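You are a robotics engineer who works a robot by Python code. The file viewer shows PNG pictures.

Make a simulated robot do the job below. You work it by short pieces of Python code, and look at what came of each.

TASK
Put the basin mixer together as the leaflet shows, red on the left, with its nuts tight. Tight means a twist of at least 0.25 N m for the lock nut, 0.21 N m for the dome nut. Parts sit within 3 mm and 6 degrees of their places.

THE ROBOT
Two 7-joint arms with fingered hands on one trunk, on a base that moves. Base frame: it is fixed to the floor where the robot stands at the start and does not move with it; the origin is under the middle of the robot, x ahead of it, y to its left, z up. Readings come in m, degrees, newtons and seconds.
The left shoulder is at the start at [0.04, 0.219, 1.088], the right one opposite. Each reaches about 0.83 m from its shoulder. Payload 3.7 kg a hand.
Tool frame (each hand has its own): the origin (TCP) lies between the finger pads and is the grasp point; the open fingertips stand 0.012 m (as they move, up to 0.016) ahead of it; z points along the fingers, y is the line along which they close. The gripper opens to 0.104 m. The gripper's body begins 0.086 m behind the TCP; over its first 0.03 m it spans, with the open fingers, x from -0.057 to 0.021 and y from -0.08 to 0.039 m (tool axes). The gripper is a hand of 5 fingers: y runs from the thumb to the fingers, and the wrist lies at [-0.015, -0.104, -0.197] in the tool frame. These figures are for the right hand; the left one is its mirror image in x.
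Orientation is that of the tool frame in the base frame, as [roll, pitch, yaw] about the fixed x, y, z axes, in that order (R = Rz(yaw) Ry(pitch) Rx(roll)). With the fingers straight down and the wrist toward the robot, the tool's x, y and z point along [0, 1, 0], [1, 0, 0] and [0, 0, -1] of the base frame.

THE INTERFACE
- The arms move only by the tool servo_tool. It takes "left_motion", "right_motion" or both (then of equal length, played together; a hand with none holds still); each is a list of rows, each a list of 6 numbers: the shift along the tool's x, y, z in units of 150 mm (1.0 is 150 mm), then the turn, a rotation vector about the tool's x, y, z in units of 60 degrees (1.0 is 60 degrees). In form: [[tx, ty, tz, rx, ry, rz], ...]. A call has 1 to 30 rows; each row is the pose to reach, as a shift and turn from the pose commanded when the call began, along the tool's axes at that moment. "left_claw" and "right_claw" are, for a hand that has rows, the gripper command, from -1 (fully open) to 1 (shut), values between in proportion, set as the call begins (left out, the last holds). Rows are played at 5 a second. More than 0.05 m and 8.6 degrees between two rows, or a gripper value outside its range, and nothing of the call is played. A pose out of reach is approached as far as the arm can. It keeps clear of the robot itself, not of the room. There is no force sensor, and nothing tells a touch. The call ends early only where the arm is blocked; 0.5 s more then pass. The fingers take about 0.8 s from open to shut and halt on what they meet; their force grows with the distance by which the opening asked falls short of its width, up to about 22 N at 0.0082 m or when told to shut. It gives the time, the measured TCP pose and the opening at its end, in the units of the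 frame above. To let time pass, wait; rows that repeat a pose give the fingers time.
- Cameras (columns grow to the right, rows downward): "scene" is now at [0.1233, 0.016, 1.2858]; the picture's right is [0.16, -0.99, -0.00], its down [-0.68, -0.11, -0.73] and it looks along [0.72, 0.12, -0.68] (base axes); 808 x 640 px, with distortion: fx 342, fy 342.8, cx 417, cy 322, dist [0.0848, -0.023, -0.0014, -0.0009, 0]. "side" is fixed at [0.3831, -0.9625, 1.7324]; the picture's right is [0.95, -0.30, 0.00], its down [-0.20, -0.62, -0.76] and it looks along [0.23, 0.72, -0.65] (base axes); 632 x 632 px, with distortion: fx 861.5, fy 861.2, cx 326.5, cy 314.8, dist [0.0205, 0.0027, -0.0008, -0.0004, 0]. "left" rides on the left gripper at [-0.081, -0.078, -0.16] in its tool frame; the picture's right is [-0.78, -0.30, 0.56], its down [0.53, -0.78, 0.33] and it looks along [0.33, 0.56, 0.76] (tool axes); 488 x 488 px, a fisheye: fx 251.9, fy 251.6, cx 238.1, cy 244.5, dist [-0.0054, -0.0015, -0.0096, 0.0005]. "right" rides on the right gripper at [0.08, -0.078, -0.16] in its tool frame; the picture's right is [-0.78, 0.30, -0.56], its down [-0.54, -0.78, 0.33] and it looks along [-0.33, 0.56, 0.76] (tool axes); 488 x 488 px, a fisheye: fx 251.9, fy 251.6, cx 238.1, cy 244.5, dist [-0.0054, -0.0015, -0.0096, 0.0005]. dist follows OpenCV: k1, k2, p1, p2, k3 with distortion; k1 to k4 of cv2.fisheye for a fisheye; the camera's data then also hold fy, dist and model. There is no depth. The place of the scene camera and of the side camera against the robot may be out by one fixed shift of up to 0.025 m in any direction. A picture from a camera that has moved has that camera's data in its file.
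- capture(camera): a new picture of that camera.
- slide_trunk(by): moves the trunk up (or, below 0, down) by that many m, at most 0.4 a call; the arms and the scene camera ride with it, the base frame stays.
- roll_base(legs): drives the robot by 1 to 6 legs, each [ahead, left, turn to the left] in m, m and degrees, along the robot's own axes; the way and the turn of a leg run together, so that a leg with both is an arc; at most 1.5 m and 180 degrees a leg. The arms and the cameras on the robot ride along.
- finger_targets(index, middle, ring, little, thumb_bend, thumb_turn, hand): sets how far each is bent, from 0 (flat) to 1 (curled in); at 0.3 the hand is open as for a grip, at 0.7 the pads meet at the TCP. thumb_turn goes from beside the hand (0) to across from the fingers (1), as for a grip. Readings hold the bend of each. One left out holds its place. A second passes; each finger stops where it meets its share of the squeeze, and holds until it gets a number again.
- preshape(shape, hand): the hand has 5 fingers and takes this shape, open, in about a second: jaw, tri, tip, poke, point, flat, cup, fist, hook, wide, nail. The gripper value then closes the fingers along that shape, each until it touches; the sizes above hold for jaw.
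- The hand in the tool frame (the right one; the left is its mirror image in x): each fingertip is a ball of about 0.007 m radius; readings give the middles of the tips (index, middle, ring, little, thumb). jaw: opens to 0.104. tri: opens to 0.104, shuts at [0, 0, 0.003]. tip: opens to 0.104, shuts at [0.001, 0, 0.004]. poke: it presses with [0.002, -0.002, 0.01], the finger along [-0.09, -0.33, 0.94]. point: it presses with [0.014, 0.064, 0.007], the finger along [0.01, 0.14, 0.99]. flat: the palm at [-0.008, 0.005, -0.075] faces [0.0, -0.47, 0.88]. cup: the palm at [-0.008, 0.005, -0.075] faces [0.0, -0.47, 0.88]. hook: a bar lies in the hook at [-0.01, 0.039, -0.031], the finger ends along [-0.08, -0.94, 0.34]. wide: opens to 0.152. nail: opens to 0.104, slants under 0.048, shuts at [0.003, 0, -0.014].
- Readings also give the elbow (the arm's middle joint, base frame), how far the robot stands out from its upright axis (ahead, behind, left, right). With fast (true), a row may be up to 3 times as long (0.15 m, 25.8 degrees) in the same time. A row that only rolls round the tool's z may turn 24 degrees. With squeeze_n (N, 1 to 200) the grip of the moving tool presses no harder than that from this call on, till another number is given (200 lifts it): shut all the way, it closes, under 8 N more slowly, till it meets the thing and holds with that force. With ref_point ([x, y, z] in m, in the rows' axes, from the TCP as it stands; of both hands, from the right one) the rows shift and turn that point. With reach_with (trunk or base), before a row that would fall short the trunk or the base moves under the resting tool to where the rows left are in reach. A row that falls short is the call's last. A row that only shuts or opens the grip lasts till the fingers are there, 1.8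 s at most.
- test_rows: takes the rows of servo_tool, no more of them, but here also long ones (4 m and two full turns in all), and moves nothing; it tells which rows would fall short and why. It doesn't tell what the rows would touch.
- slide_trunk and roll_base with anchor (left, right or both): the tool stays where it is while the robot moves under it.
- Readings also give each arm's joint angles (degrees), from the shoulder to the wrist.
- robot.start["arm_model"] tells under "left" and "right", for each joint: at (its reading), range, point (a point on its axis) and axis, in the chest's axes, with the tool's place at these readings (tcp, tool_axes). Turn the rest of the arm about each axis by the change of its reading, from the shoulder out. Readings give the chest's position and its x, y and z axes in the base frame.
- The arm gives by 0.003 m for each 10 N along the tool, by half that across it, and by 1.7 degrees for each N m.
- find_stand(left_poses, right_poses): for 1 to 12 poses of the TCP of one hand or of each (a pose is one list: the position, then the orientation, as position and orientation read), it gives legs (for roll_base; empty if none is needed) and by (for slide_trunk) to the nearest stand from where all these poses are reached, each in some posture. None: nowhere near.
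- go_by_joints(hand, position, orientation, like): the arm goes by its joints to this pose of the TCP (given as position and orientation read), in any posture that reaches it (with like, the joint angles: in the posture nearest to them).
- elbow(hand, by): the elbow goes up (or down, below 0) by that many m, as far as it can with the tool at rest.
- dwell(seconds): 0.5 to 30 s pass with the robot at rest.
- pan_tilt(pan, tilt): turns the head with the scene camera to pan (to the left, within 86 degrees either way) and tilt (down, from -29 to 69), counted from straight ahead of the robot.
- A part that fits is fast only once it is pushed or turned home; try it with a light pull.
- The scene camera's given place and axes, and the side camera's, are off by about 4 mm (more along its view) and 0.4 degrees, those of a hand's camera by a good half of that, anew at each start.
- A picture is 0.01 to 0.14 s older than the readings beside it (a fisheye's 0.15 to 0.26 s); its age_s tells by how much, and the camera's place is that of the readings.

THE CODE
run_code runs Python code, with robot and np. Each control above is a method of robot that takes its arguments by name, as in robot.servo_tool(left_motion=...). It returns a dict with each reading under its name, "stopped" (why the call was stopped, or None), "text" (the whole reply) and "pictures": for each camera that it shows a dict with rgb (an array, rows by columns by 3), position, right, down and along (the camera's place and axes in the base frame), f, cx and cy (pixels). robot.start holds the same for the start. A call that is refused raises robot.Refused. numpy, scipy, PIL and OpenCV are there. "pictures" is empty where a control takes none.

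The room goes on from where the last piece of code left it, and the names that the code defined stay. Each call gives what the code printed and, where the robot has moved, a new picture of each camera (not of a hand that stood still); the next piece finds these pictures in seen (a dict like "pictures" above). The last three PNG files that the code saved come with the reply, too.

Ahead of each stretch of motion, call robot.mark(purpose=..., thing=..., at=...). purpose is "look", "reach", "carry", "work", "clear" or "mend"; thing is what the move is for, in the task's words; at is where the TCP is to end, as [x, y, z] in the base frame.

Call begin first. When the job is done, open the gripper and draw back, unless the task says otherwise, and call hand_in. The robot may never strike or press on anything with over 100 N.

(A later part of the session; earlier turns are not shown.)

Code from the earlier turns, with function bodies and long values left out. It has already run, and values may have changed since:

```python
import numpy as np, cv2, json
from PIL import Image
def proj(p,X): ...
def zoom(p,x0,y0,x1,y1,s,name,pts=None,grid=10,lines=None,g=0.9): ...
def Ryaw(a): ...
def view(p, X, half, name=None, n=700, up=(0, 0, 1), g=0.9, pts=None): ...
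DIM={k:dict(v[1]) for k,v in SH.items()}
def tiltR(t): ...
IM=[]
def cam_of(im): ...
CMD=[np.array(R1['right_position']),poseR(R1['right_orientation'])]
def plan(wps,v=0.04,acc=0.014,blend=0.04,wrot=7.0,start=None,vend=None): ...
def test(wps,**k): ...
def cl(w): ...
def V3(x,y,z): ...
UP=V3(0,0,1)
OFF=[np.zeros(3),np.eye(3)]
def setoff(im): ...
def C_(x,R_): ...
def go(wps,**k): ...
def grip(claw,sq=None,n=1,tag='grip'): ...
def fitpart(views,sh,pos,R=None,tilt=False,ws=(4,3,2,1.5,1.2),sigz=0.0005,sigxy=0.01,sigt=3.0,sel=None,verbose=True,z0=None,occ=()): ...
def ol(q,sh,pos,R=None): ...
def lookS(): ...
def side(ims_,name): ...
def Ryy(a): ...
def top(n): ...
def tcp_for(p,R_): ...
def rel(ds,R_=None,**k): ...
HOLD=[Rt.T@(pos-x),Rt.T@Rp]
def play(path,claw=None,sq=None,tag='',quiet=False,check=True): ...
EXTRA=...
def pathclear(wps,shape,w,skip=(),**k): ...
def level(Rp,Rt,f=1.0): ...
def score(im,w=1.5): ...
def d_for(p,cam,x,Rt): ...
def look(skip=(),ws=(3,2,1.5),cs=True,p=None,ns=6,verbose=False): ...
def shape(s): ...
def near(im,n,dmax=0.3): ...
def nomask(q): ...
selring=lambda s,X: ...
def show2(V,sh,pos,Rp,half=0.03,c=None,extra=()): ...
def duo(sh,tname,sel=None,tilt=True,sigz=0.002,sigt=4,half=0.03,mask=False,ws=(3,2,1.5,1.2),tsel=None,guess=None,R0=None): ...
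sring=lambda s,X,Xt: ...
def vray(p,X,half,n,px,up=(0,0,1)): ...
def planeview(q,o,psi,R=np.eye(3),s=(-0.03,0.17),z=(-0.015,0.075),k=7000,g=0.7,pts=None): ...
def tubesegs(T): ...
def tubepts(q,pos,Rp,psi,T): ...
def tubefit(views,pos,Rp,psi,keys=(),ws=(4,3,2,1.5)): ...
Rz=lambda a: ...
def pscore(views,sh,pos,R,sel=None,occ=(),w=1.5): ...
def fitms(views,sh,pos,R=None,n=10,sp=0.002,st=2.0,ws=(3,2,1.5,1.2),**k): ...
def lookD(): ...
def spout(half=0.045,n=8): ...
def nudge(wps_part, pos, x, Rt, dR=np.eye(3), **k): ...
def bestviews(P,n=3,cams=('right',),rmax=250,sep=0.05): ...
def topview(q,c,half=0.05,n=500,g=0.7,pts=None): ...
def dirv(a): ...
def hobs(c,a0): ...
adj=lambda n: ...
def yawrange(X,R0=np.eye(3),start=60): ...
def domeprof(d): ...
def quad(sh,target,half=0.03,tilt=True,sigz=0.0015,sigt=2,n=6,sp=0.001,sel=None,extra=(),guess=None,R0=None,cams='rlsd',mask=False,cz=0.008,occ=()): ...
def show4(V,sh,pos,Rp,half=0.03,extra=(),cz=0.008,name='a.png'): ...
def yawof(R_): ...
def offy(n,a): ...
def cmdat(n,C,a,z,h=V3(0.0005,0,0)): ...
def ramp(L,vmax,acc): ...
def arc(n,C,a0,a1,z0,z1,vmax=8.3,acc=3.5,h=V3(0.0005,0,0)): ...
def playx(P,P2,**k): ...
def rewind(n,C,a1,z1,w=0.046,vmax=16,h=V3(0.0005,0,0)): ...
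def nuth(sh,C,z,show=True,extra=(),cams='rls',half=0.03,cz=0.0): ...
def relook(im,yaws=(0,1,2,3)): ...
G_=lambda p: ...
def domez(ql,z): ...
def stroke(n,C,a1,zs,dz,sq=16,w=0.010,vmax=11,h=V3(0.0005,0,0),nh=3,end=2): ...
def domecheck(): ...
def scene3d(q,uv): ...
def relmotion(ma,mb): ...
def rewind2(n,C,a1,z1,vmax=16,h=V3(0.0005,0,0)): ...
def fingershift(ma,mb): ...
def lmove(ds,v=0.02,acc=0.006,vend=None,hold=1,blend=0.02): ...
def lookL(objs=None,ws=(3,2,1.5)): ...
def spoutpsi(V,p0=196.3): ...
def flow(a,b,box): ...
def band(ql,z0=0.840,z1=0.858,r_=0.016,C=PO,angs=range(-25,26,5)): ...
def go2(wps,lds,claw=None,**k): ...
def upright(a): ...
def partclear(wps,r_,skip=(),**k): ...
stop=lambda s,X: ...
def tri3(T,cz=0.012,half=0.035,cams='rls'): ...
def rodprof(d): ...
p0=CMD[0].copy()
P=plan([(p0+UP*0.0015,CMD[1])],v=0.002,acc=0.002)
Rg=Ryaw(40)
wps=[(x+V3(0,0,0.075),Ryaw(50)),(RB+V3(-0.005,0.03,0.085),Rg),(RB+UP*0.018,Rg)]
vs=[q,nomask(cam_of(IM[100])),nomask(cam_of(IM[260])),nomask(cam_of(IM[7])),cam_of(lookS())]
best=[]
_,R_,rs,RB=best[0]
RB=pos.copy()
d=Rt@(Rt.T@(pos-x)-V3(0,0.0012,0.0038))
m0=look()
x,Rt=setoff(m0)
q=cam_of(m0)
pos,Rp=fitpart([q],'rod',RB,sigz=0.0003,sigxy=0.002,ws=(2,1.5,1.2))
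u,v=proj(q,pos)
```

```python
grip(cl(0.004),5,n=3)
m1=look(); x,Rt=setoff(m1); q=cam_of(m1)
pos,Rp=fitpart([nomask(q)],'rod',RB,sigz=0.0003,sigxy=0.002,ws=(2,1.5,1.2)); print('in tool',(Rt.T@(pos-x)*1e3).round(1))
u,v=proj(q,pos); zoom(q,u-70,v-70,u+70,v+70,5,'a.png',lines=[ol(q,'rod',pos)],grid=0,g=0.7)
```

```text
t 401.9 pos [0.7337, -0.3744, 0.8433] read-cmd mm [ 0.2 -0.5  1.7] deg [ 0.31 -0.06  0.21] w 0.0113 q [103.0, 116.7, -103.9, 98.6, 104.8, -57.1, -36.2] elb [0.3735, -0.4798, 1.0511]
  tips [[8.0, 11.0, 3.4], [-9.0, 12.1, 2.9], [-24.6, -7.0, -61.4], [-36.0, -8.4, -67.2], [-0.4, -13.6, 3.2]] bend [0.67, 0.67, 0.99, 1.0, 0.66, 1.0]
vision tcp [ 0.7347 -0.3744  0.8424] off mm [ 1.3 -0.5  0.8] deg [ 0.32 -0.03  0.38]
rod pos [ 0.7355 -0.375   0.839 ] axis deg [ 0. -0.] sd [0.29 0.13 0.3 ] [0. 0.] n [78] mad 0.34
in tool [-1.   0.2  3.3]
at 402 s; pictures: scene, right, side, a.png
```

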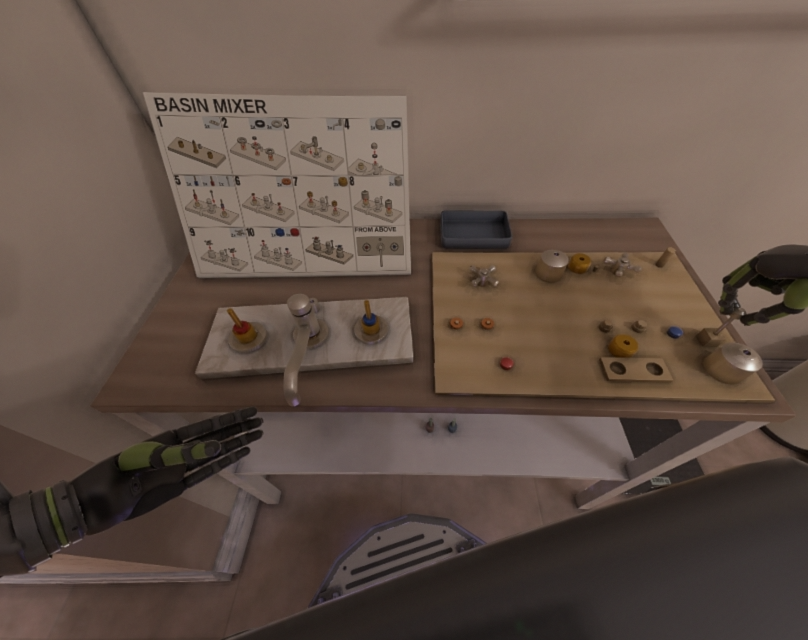

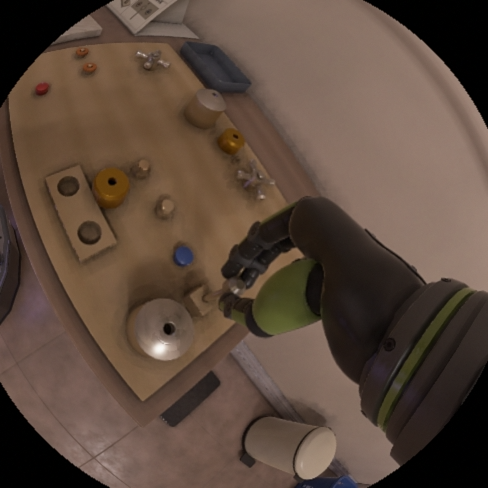

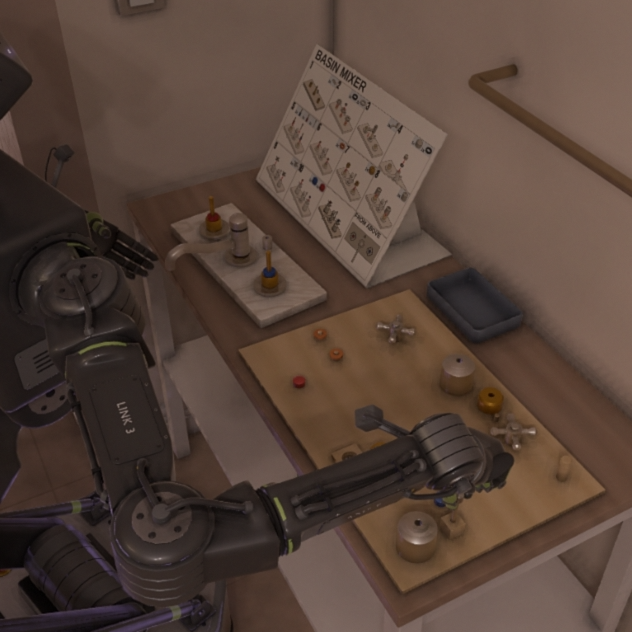

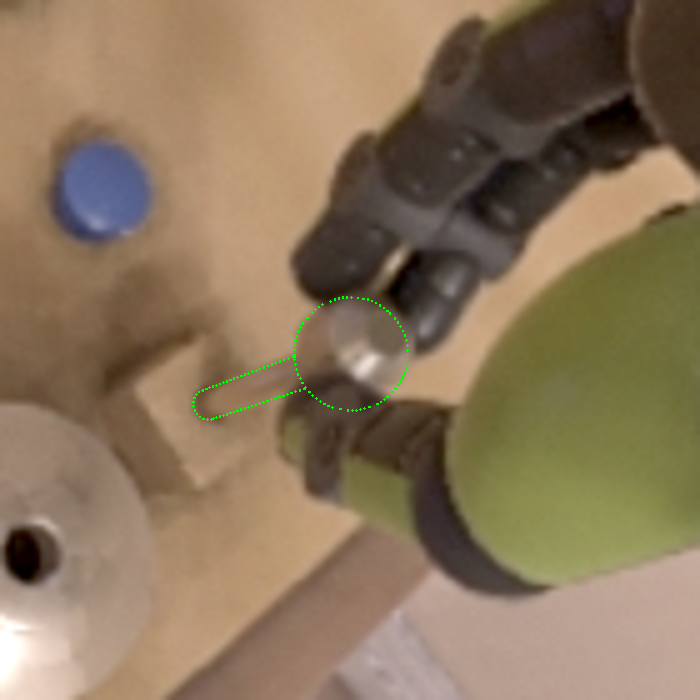

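```python
robot.mark(purpose='carry',thing='pop-up rod',at=[0.6578,0.295,0.853])
HOLD[0]=Rt.T@(pos-x); HOLD[1]=Rt.T@np.eye(3)
EXTRA.pop('rod')
rel([V3(0,0,0.036)],v=0.008,acc=0.003,hold=2)
m1=look(); x,Rt=setoff(m1); q=cam_of(m1); qs=cam_of(lookS()); qd=cam_of(lookD())
g=x+Rt@HOLD[0]
pts=np.array([g-UP*z for z in np.arange(0,0.0801,0.005)])
side([view(k,g-UP*0.035,0.055,None,620,g=0.7,pts=pts) for k in(q,qs,qd)],'a.png')
```

```text
t 403.8 pos [0.7335, -0.3734, 0.8789] read-cmd mm [0.  0.5 1.3] deg [ 0.31 -0.06  0.21] w 0.0114 q [102.1, 116.5, -97.0, 99.0, 104.9, -62.8, -33.7] elb [0.3721, -0.4808, 1.0529]
  tips [[8.0, 11.0, 3.4], [-9.0, 12.1, 2.9], [-25.3, -6.1, -63.8], [-37.1, -5.9, -68.8], [-0.4, -13.6, 3.2]] bend [0.67, 0.67, 1.0, 1.0, 0.66, 1.0]
vision tcp [ 0.7351 -0.3748  0.8784] off mm [ 1.6 -0.9  0.9] deg [0.32 0.01 0.38]
at 404 s; pictures: scene, right, side, a.png
```

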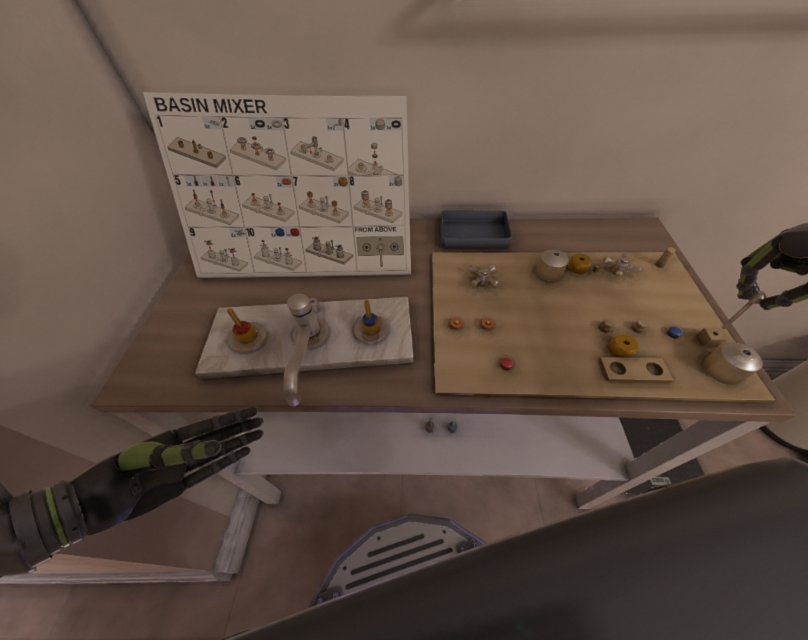

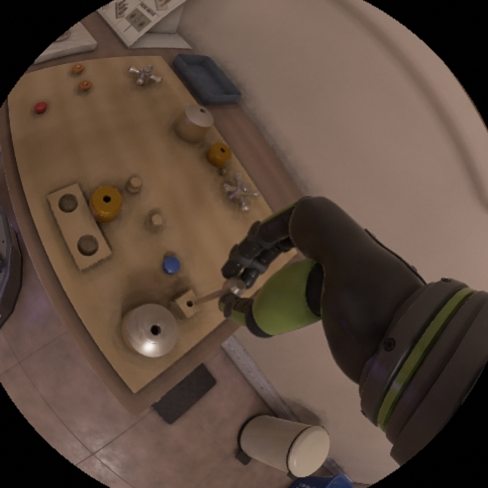

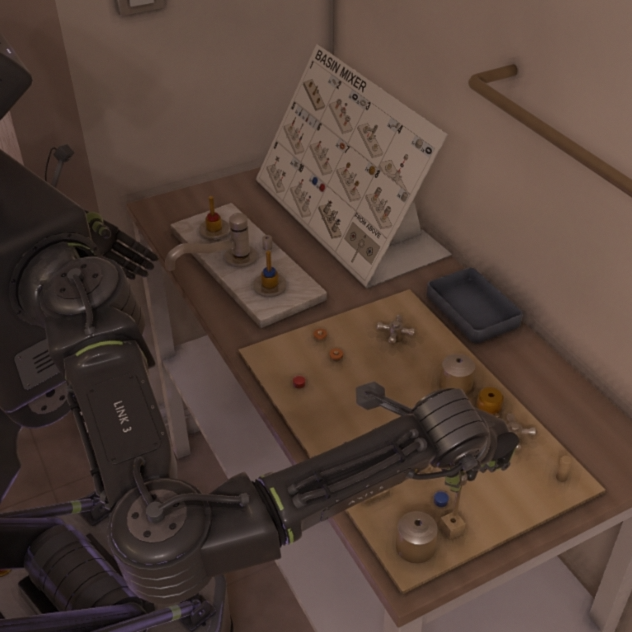

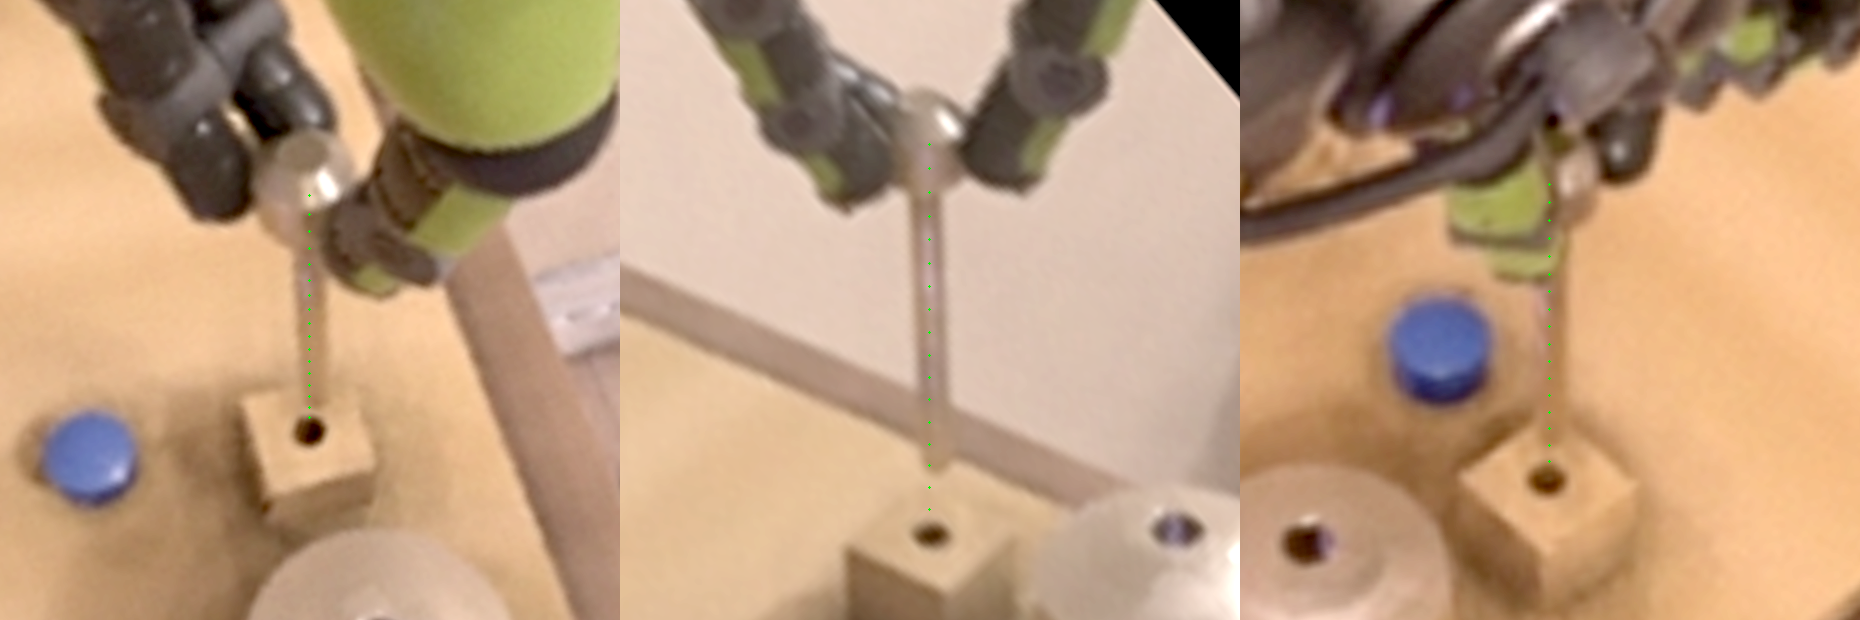

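```python
DIM['rod']['L']=70.5
pos,Rp=fitms([nomask(q),nomask(qs),nomask(qd)],'rod',g,tilt=True,sigz=0.001,sigxy=0.001,sigt=2,n=6,sp=0.0007,st=1)
HOLD[0]=Rt.T@(pos-x); HOLD[1]=Rt.T@Rp; print(HOLD[0])
T=top('guide'); Ru=upright(85)
OFF[0]=V3(-0.0035,-0.001,0.0014)
X1=tcp_for(T+UP*(0.0705+0.007),Ru)
wps=[(x+V3(0,0.03,0.04),upright(42)),(V3(0.715,0.17,0.918),upright(74)),(X1+V3(0.004,-0.008,0.02),Ru),(X1,Ru)]
pathclear(wps,'tri',0.012)
h0=HOLD[0].copy(); HOLD[0]=h0-HOLD[1][:,2]*0.0705; partclear(wps,0.003); HOLD[0]=h0
go(wps,v=0.035,acc=0.007,hold=2)
m=look(); x,Rt=setoff(m); V=dict(r=cam_of(m),l=cam_of(lookL()),s=cam_of(lookS()),d=cam_of(lookD()))
g=x+Rt@HOLD[0]; tip=g-(Rt@HOLD[1])[:,2]*0.0705; print('tip-T by hand',((tip-T)*1e3).round(2))
pts=np.array([T+UP*z for z in np.arange(-0.022,0.08,0.002)])
ims=[view(V[k],T+UP*0.012,0.035,None,620,g=0.6,pts=pts) for k in 'rlsd']
o=Image.new('RGB',(1240,1240)); [o.paste(im,(620*(i%2),620*(i//2))) for i,im in enumerate(ims)]; o.save('a.png')
```

```text
score 146 [ 0.7365 -0.3751  0.8754] [0.6 1.1]
  score 145 [ 0.7364 -0.3752  0.8755] [0.4 1. ]
  score 145 [ 0.7365 -0.3751  0.8755] [0.6 1.1]
[-0.0012  0.0009  0.003 ]
path clearance (28.5, 'domeP') at [0.6601 0.2951 0.8799] 89 90
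part clearance (7.0, 'guide')
t 410.0 pos [0.6568, 0.2939, 0.8827] read-cmd mm [-3.3 -1.2  2.8] deg [0.29 0.13 0.37] w 0.0103 q [94.3, 20.4, -97.1, 86.4, 88.6, -46.8, 10.5] elb [0.6568, -0.1111, 1.1029]
  tips [[7.7, 12.4, 4.3], [-9.0, 12.1, 2.9], [-24.7, -4.9, -64.4], [-37.1, -5.9, -68.8], [-0.4, -12.3, 2.9]] bend [0.66, 0.67, 1.0, 1.0, 0.66, 1.0]
vision tcp [0.6562 0.2962 0.8822] off mm [-3.8  1.1  2.3] deg [0.13 0.18 0.55]
tip-T by hand [-0.54  1.81  7.87]
at 410 s; pictures: scene, right, side, a.png
```

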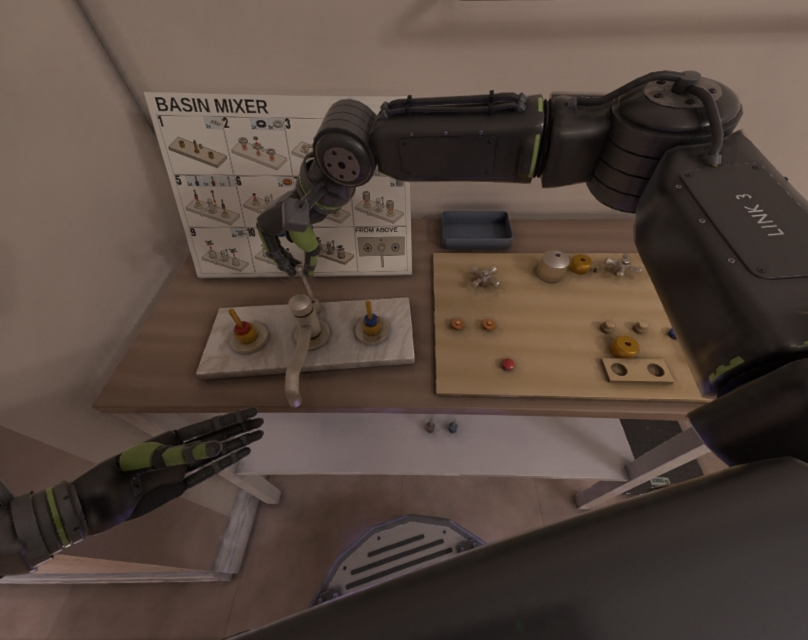

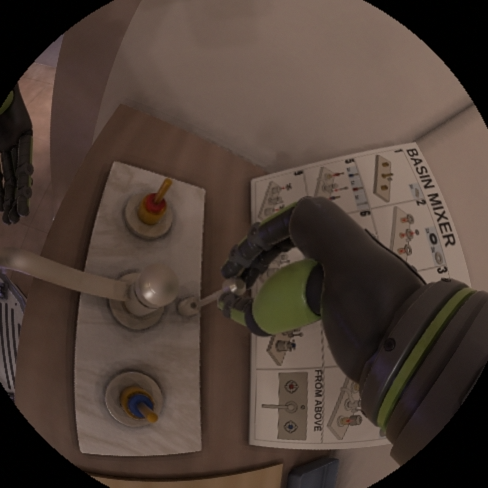

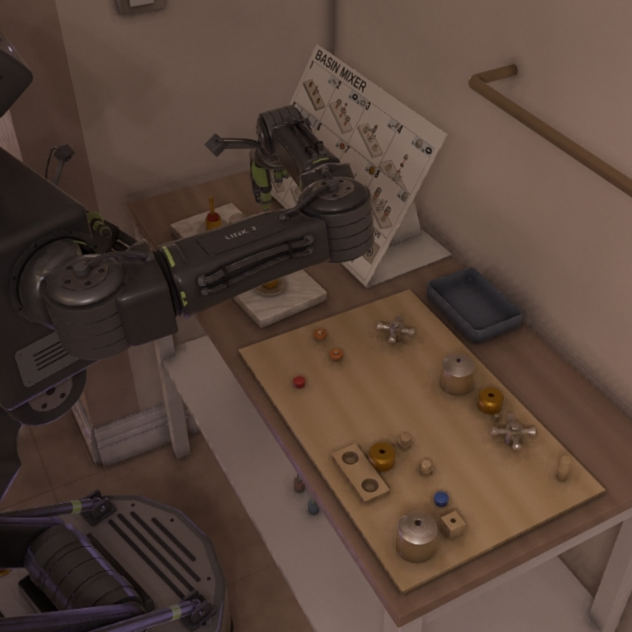

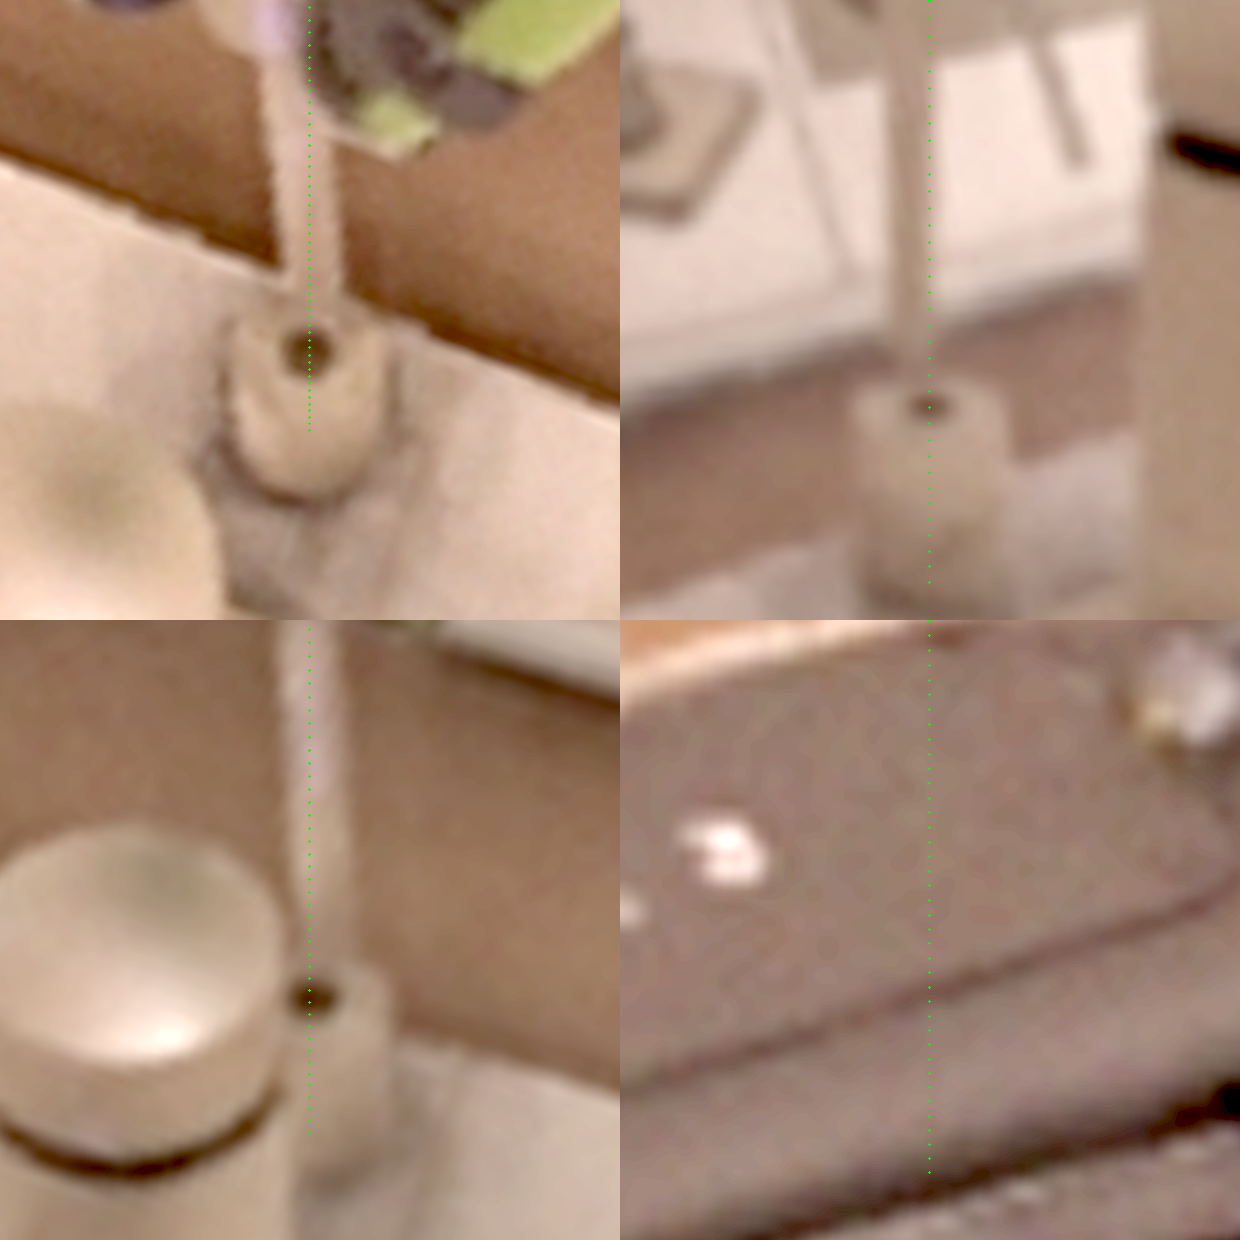

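```python
def strip(q,T,zs,us):
    a=T-q['position']; rt=np.cross(a,UP); rt/=np.linalg.norm(rt)
    P=T+zs[:,None,None]*UP+us[None,:,None]*rt; uv=proj(q,P).astype(np.float32)
    return cv2.remap(q['rgb'].astype(np.float32),uv[...,0],uv[...,1],cv2.INTER_CUBIC),rt
def stemline(q,T,z0,z1,r,span=0.006):
    zs=np.arange(z0,z1,0.0005); us=np.arange(-0.014,0.01401,0.0001); S,rt=strip(q,T,zs,us)
    G=np.linalg.norm(np.gradient(cv2.GaussianBlur(S,(0,0),1.5),axis=1),axis=2); G=np.sqrt(G); best=None; zc=(z0+z1)/2
    for sl in np.radians(np.arange(-8,8.01,0.2)):
        for u0 in np.arange(-span,span,0.0001):
            c=u0+np.tan(sl)*(zs-zc); s=0
            for sg in(1,-1): s+=G[np.arange(len(zs)),np.clip(((c+sg*r-us[0])/0.0001).round().astype(int),0,len(us)-1)].mean()
            if best is None or s>best[0]: best=(s,u0,sl)
    return rt[:2],best[1]-np.tan(best[2])*zc,best[2],best[0]
def darkc(q,T,r=0.005):
    g_=np.arange(-r,r+1e-6,0.0001); gx,gy=np.meshgrid(g_,g_); P=T+np.stack([gx,gy,0*gx],-1); uv=proj(q,P).astype(np.float32)
    S=cv2.remap(q['rgb'].astype(np.float32).sum(2),uv[...,0],uv[...,1],cv2.INTER_CUBIC); mk=np.hypot(gx,gy)<r
    w=np.clip((S[mk].min()*.45+np.percentile(S[mk],75)*.55)-S,0,None)*mk; return V3((w*gx).sum()/w.sum(),(w*gy).sum()/w.sum(),0)
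def rodmeas(V,T,ztip,rng_,holes=None):
    A=[];b=[];c=[];H={}
    for k,(z0,z1) in rng_.items():
        rt,u,sl,s=stemline(V[k],T,z0,z1,0.0029); h=(darkc(V[k],T)[:2]@rt) if holes is None else holes[k]; H[k]=h
        print(k,rt.round(2),'tip %.2f hole %.2f lean %.1f'%((u+np.tan(sl)*ztip)*1e3,h*1e3,np.degrees(sl)),round(s,2)); A.append(rt); b.append(u+np.tan(sl)*ztip-h); c.append(sl)
    A=np.array(A); d=np.linalg.lstsq(A,np.array(b),rcond=None)[0]; t=np.linalg.lstsq(A,np.array(c),rcond=None)[0]
    print('tip off mm',(d*1e3).round(2),'res',((A@d-b)*1e3).round(2),'lean',np.degrees(t).round(1),'res',np.degrees(A@t-c).round(1)); return d,t,H
d,t,H=rodmeas(V,T,0.007,dict(r=(0.014,0.055),l=(0.010,0.055),s=(0.016,0.06)))
pos,Rp=fitms([nomask(V[k]) for k in 'rls'],'rod',g,R=tiltR(np.r_[-t[1],t[0]]),tilt=True,sigz=0.001,sigxy=0.002,sigt=2,n=6,sp=0.0007,st=1)
print('tip',(pos-Rp[:,2]*0.0705-T)*1e3,'in tool',Rt.T@(pos-x)*1e3)
```

```text
r [ 0.66 -0.75] tip 0.85 hole -0.15 lean -2.4 3.35
l [-0.41 -0.91] tip -2.11 hole -0.14 lean -0.2 2.72
s [ 0.59 -0.81] tip 2.01 hole 0.30 lean -2.6 2.77
tip off mm [3.05 0.73] res [ 0.47  0.05 -0.49] lean [-2.4  1.3] res [-0.1 -0.   0.1]
  score 136 [0.6576 0.2977 0.8785] [-2.2  1.3]
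  score 135 [0.6576 0.2977 0.8785] [-2.1  1.3]
  score 135 [0.6577 0.2978 0.8784] [-2.1  1.4]
tip [2.5272 1.1097 7.1965] in tool [-1.2893  1.5807  3.7227]
at 410 s; pictures: none, as the robot has not moved
```

```python
tip=T+V3(0.0029,0.00085,0.0072); Rp=tiltR(np.radians([-1.3,-2.3])); print(np.degrees(Rp[:2,2]))
dR=level(Rp,np.eye(3))
nudge([T+UP*0.0025],tip,x,Rt,dR=dR,v=0.003,acc=0.0015,hold=2)
def rodlook(zt,rng_,holes=None):
    m=look(); x,Rt=setoff(m); V=dict(r=cam_of(m),l=cam_of(lookL()),s=cam_of(lookS()))
    pts=np.array([T+UP*z for z in np.arange(-0.022,0.08,0.002)])
    side([view(V[k],T+UP*0.012,0.035,None,620,g=0.6,pts=pts) for k in 'rls'],'a.png')
    print('ball z by hand',(x+Rt@V3(-0.0013,0.0016,0.0037))[2])
    return (x,Rt,V)+rodmeas(V,T,zt,rng_,holes)
x,Rt,V,d,t,H2=rodlook(0.0025,dict(r=(0.014,0.052),l=(0.006,0.05),s=(0.012,0.056)),H)
```

```text
[-2.2992  1.2995]
t 411.9 pos [0.6569, 0.2917, 0.877] read-cmd mm [-3.2 -0.9  1.7] deg [-0.01 -0.06  0.34] w 0.0101 q [92.7, 21.6, -96.1, 86.2, 90.3, -45.9, 8.6] elb [0.6596, -0.1162, 1.0954]
  tips [[7.7, 12.4, 4.3], [-7.3, 11.1, 3.5], [-24.7, -4.9, -64.4], [-37.1, -5.9, -68.8], [-0.4, -12.3, 2.9]] bend [0.66, 0.67, 1.0, 1.0, 0.66, 1.0]
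vision tcp [0.6565 0.2913 0.8778] off mm [-3.6 -1.3  2.5] deg [-0.1   0.02  0.48]
ball z by hand 0.8740595083990257
r [ 0.72 -0.69] tip 2.34 hole -0.15 lean -1.2 3.36
l [-0.41 -0.91] tip 2.19 hole -0.14 lean -0.2 2.73
s [ 0.59 -0.81] tip 2.23 hole 0.30 lean -0.6 2.74
tip off mm [ 0.38 -2.64] res [-0.39 -0.08  0.42] lean [-0.8  0.5] res [ 0.3  0.1 -0.3]
at 412 s; pictures: scene, right, side, a.png
```

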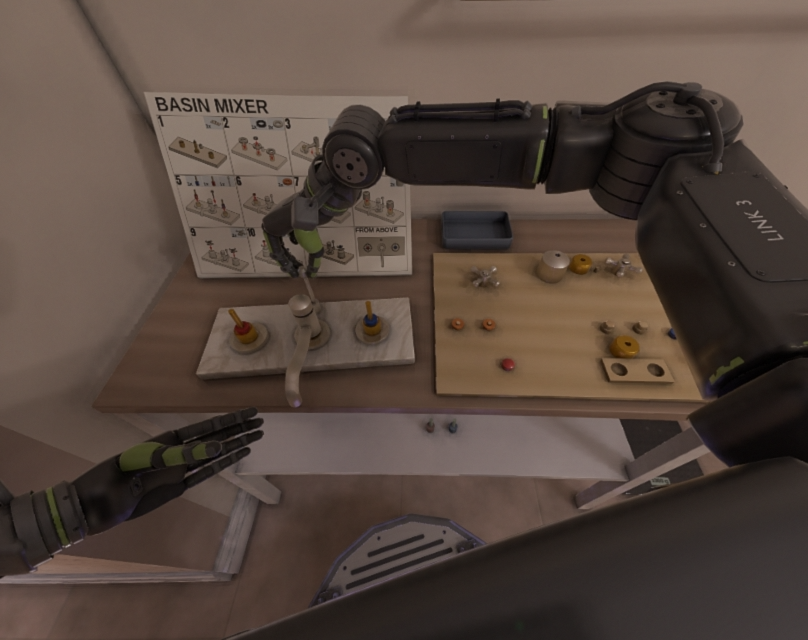

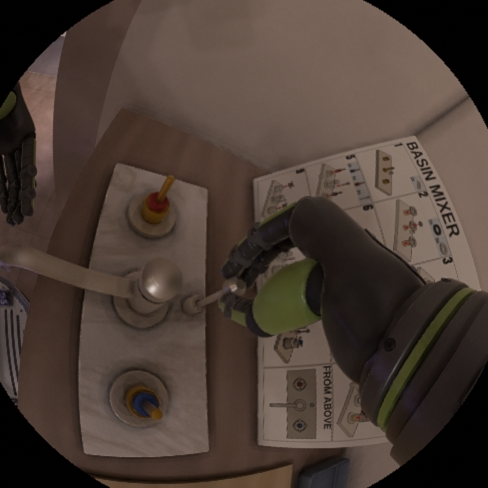

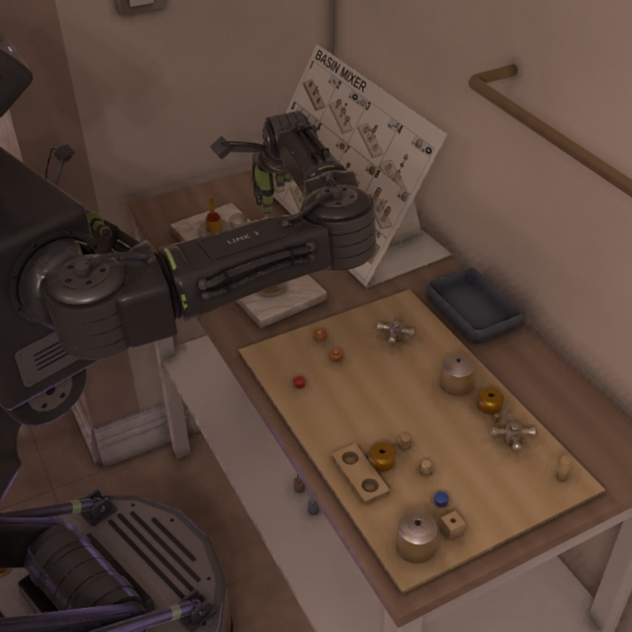

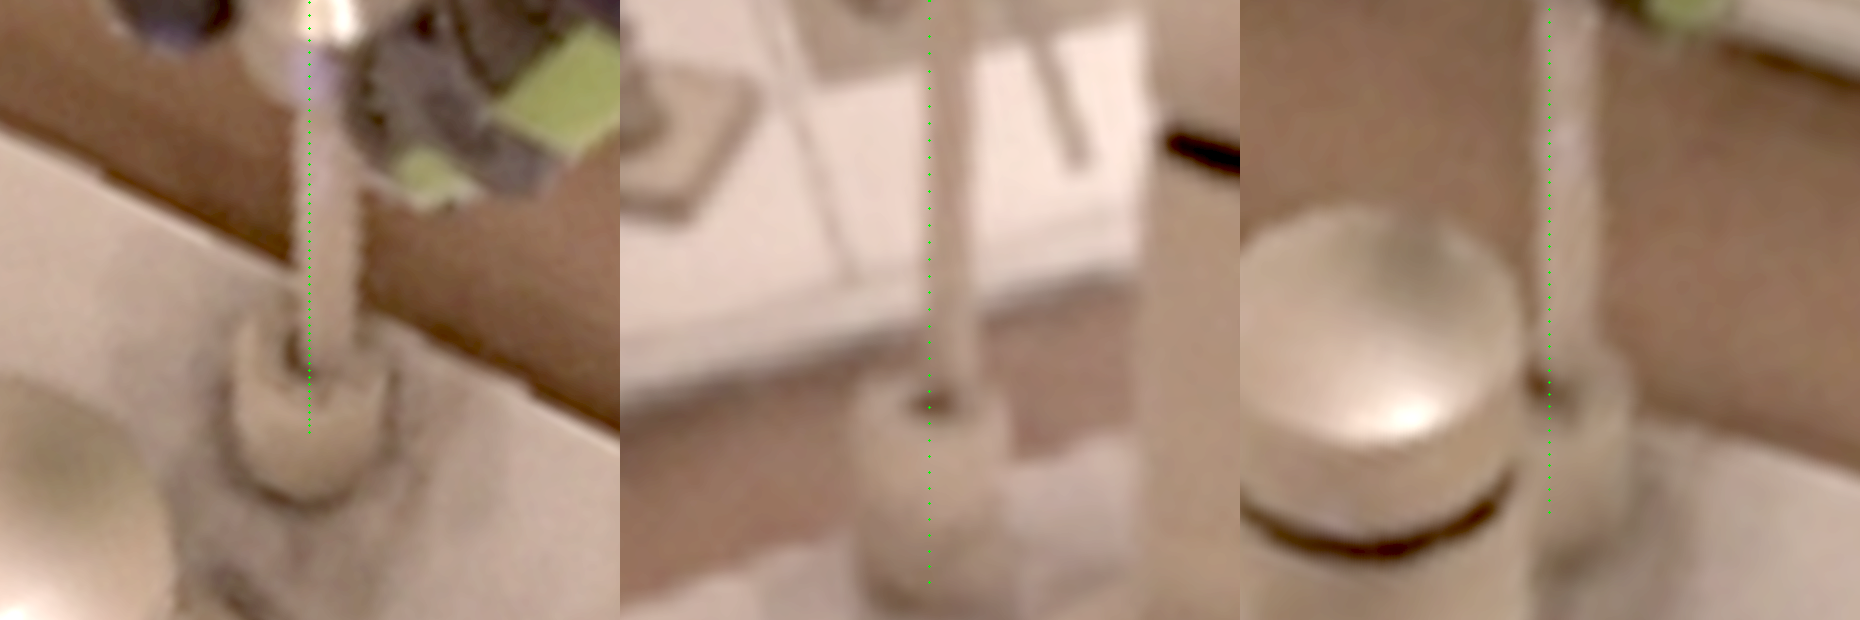

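```python
rel([V3(-0.0005,0.0025,-0.0003)],v=0.0008,acc=0.0004,hold=2)
x,Rt,V,d,t,H2=rodlook(0.002,dict(r=(0.014,0.052),l=(0.006,0.05),s=(0.012,0.056)),H)
```

```text
t 413.4 pos [0.656, 0.2949, 0.8769] read-cmd mm [-3.6 -0.2  1.9] deg [-0.01 -0.06  0.34] w 0.0101 q [92.6, 21.0, -96.1, 85.6, 90.3, -45.9, 8.6] elb [0.6575, -0.1119, 1.0963]
  tips [[7.7, 12.4, 4.3], [-7.3, 11.1, 3.5], [-24.7, -4.9, -64.4], [-37.1, -5.9, -68.8], [-0.4, -12.3, 2.9]] bend [0.66, 0.67, 1.0, 1.0, 0.66, 1.0]
vision tcp [0.6559 0.2946 0.8773] off mm [-3.8 -0.5  2.3] deg [-0.13 -0.    0.43]
ball z by hand 0.8735579522506703
r [ 0.7  -0.71] tip -0.57 hole -0.15 lean -0.8 3.41
l [-0.41 -0.91] tip -0.14 hole -0.14 lean -0.8 2.8
s [ 0.59 -0.81] tip -0.89 hole 0.30 lean -0.2 2.54
tip off mm [-0.74  0.41] res [-0.39 -0.07  0.42] lean [0.1 0.8] res [ 0.3  0.1 -0.4]
at 413 s; pictures: scene, right, side, a.png
```

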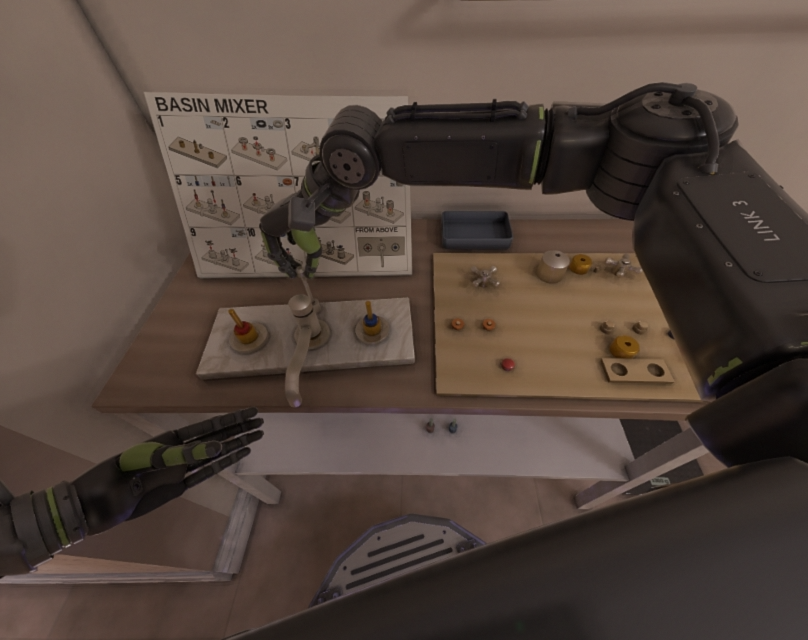

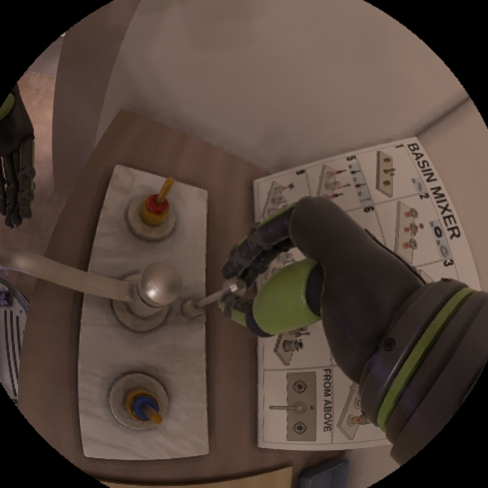

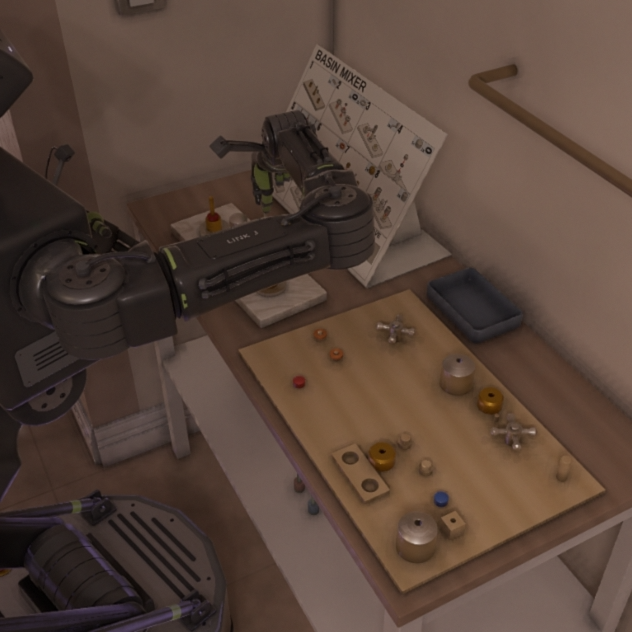

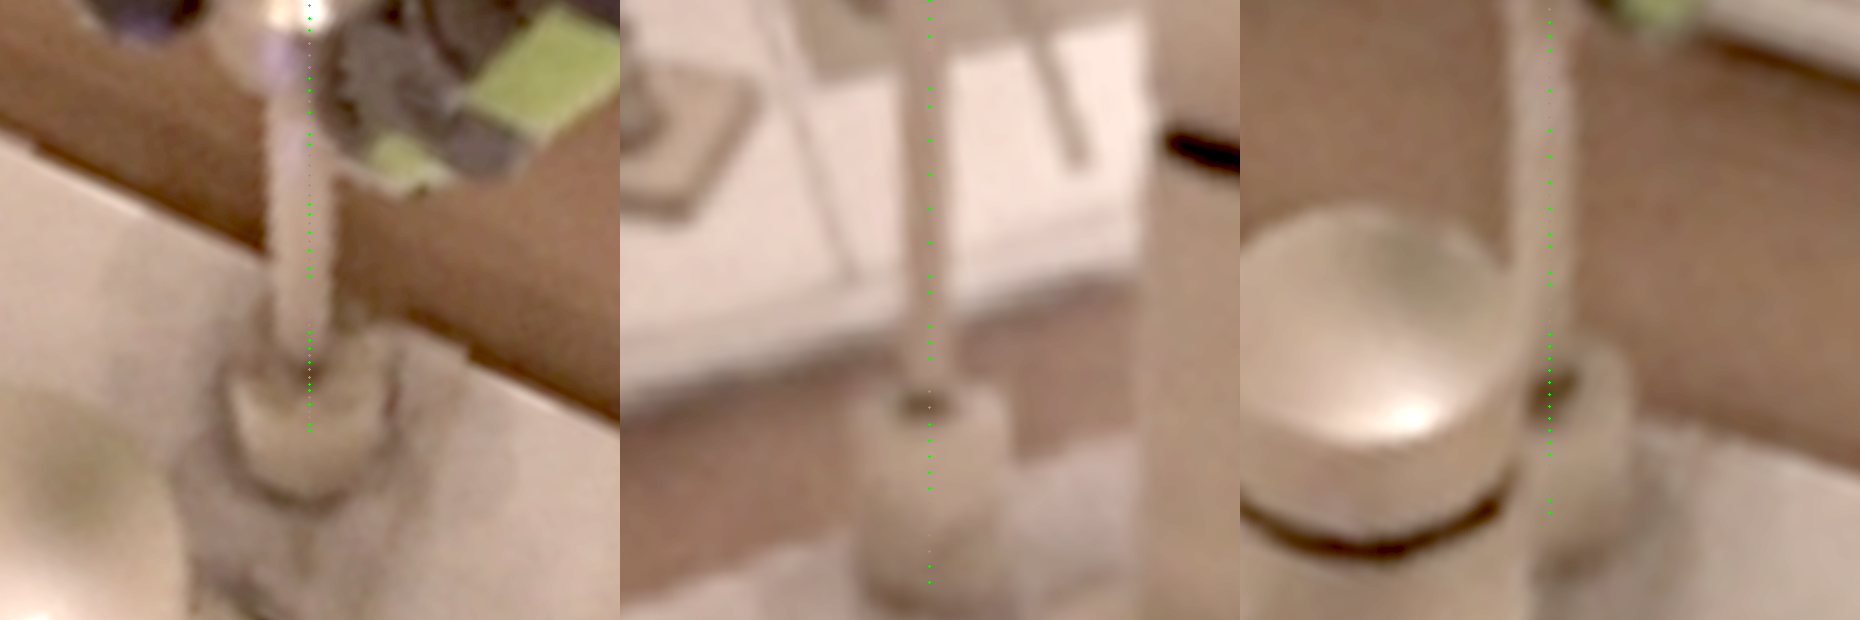

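```python
rel([V3(0.0006,-0.0003,-0.0005),V3(0.0006,-0.0003,-0.0055)],v=0.0015,acc=0.0006,blend=0.001,hold=2)
x,Rt,V,d,t,H2=rodlook(0.0,dict(r=(0.014,0.046),l=(0.006,0.045),s=(0.012,0.05)),H)
```

```text
t 415.1 pos [0.6559, 0.2937, 0.8716] read-cmd mm [-4.3 -1.1  2.1] deg [-0.01 -0.06  0.34] w 0.0094 q [92.0, 21.1, -96.3, 85.5, 89.8, -45.4, 8.5] elb [0.6552, -0.1121, 1.0925]
  tips [[7.7, 12.4, 4.3], [-9.4, 11.5, 3.6], [-24.7, -4.9, -64.4], [-37.1, -5.9, -68.8], [-0.2, -12.5, 3.5]] bend [0.66, 0.67, 1.0, 1.0, 0.66, 1.0]
vision tcp [0.656  0.2937 0.8714] off mm [-4.3 -1.1  1.9] deg [-0.1   0.05  0.51]
ball z by hand 0.8677043247194562
r [ 0.71 -0.7 ] tip -0.50 hole -0.15 lean -0.2 3.56
l [-0.41 -0.91] tip -0.41 hole -0.14 lean -0.2 2.87
s [ 0.59 -0.81] tip -0.52 hole 0.30 lean 0.6 2.61
tip off mm [-0.32  0.49] res [-0.22 -0.04  0.24] lean [0.3 0. ] res [ 0.4  0.1 -0.4]
at 415 s; pictures: scene, right, side, a.png
```

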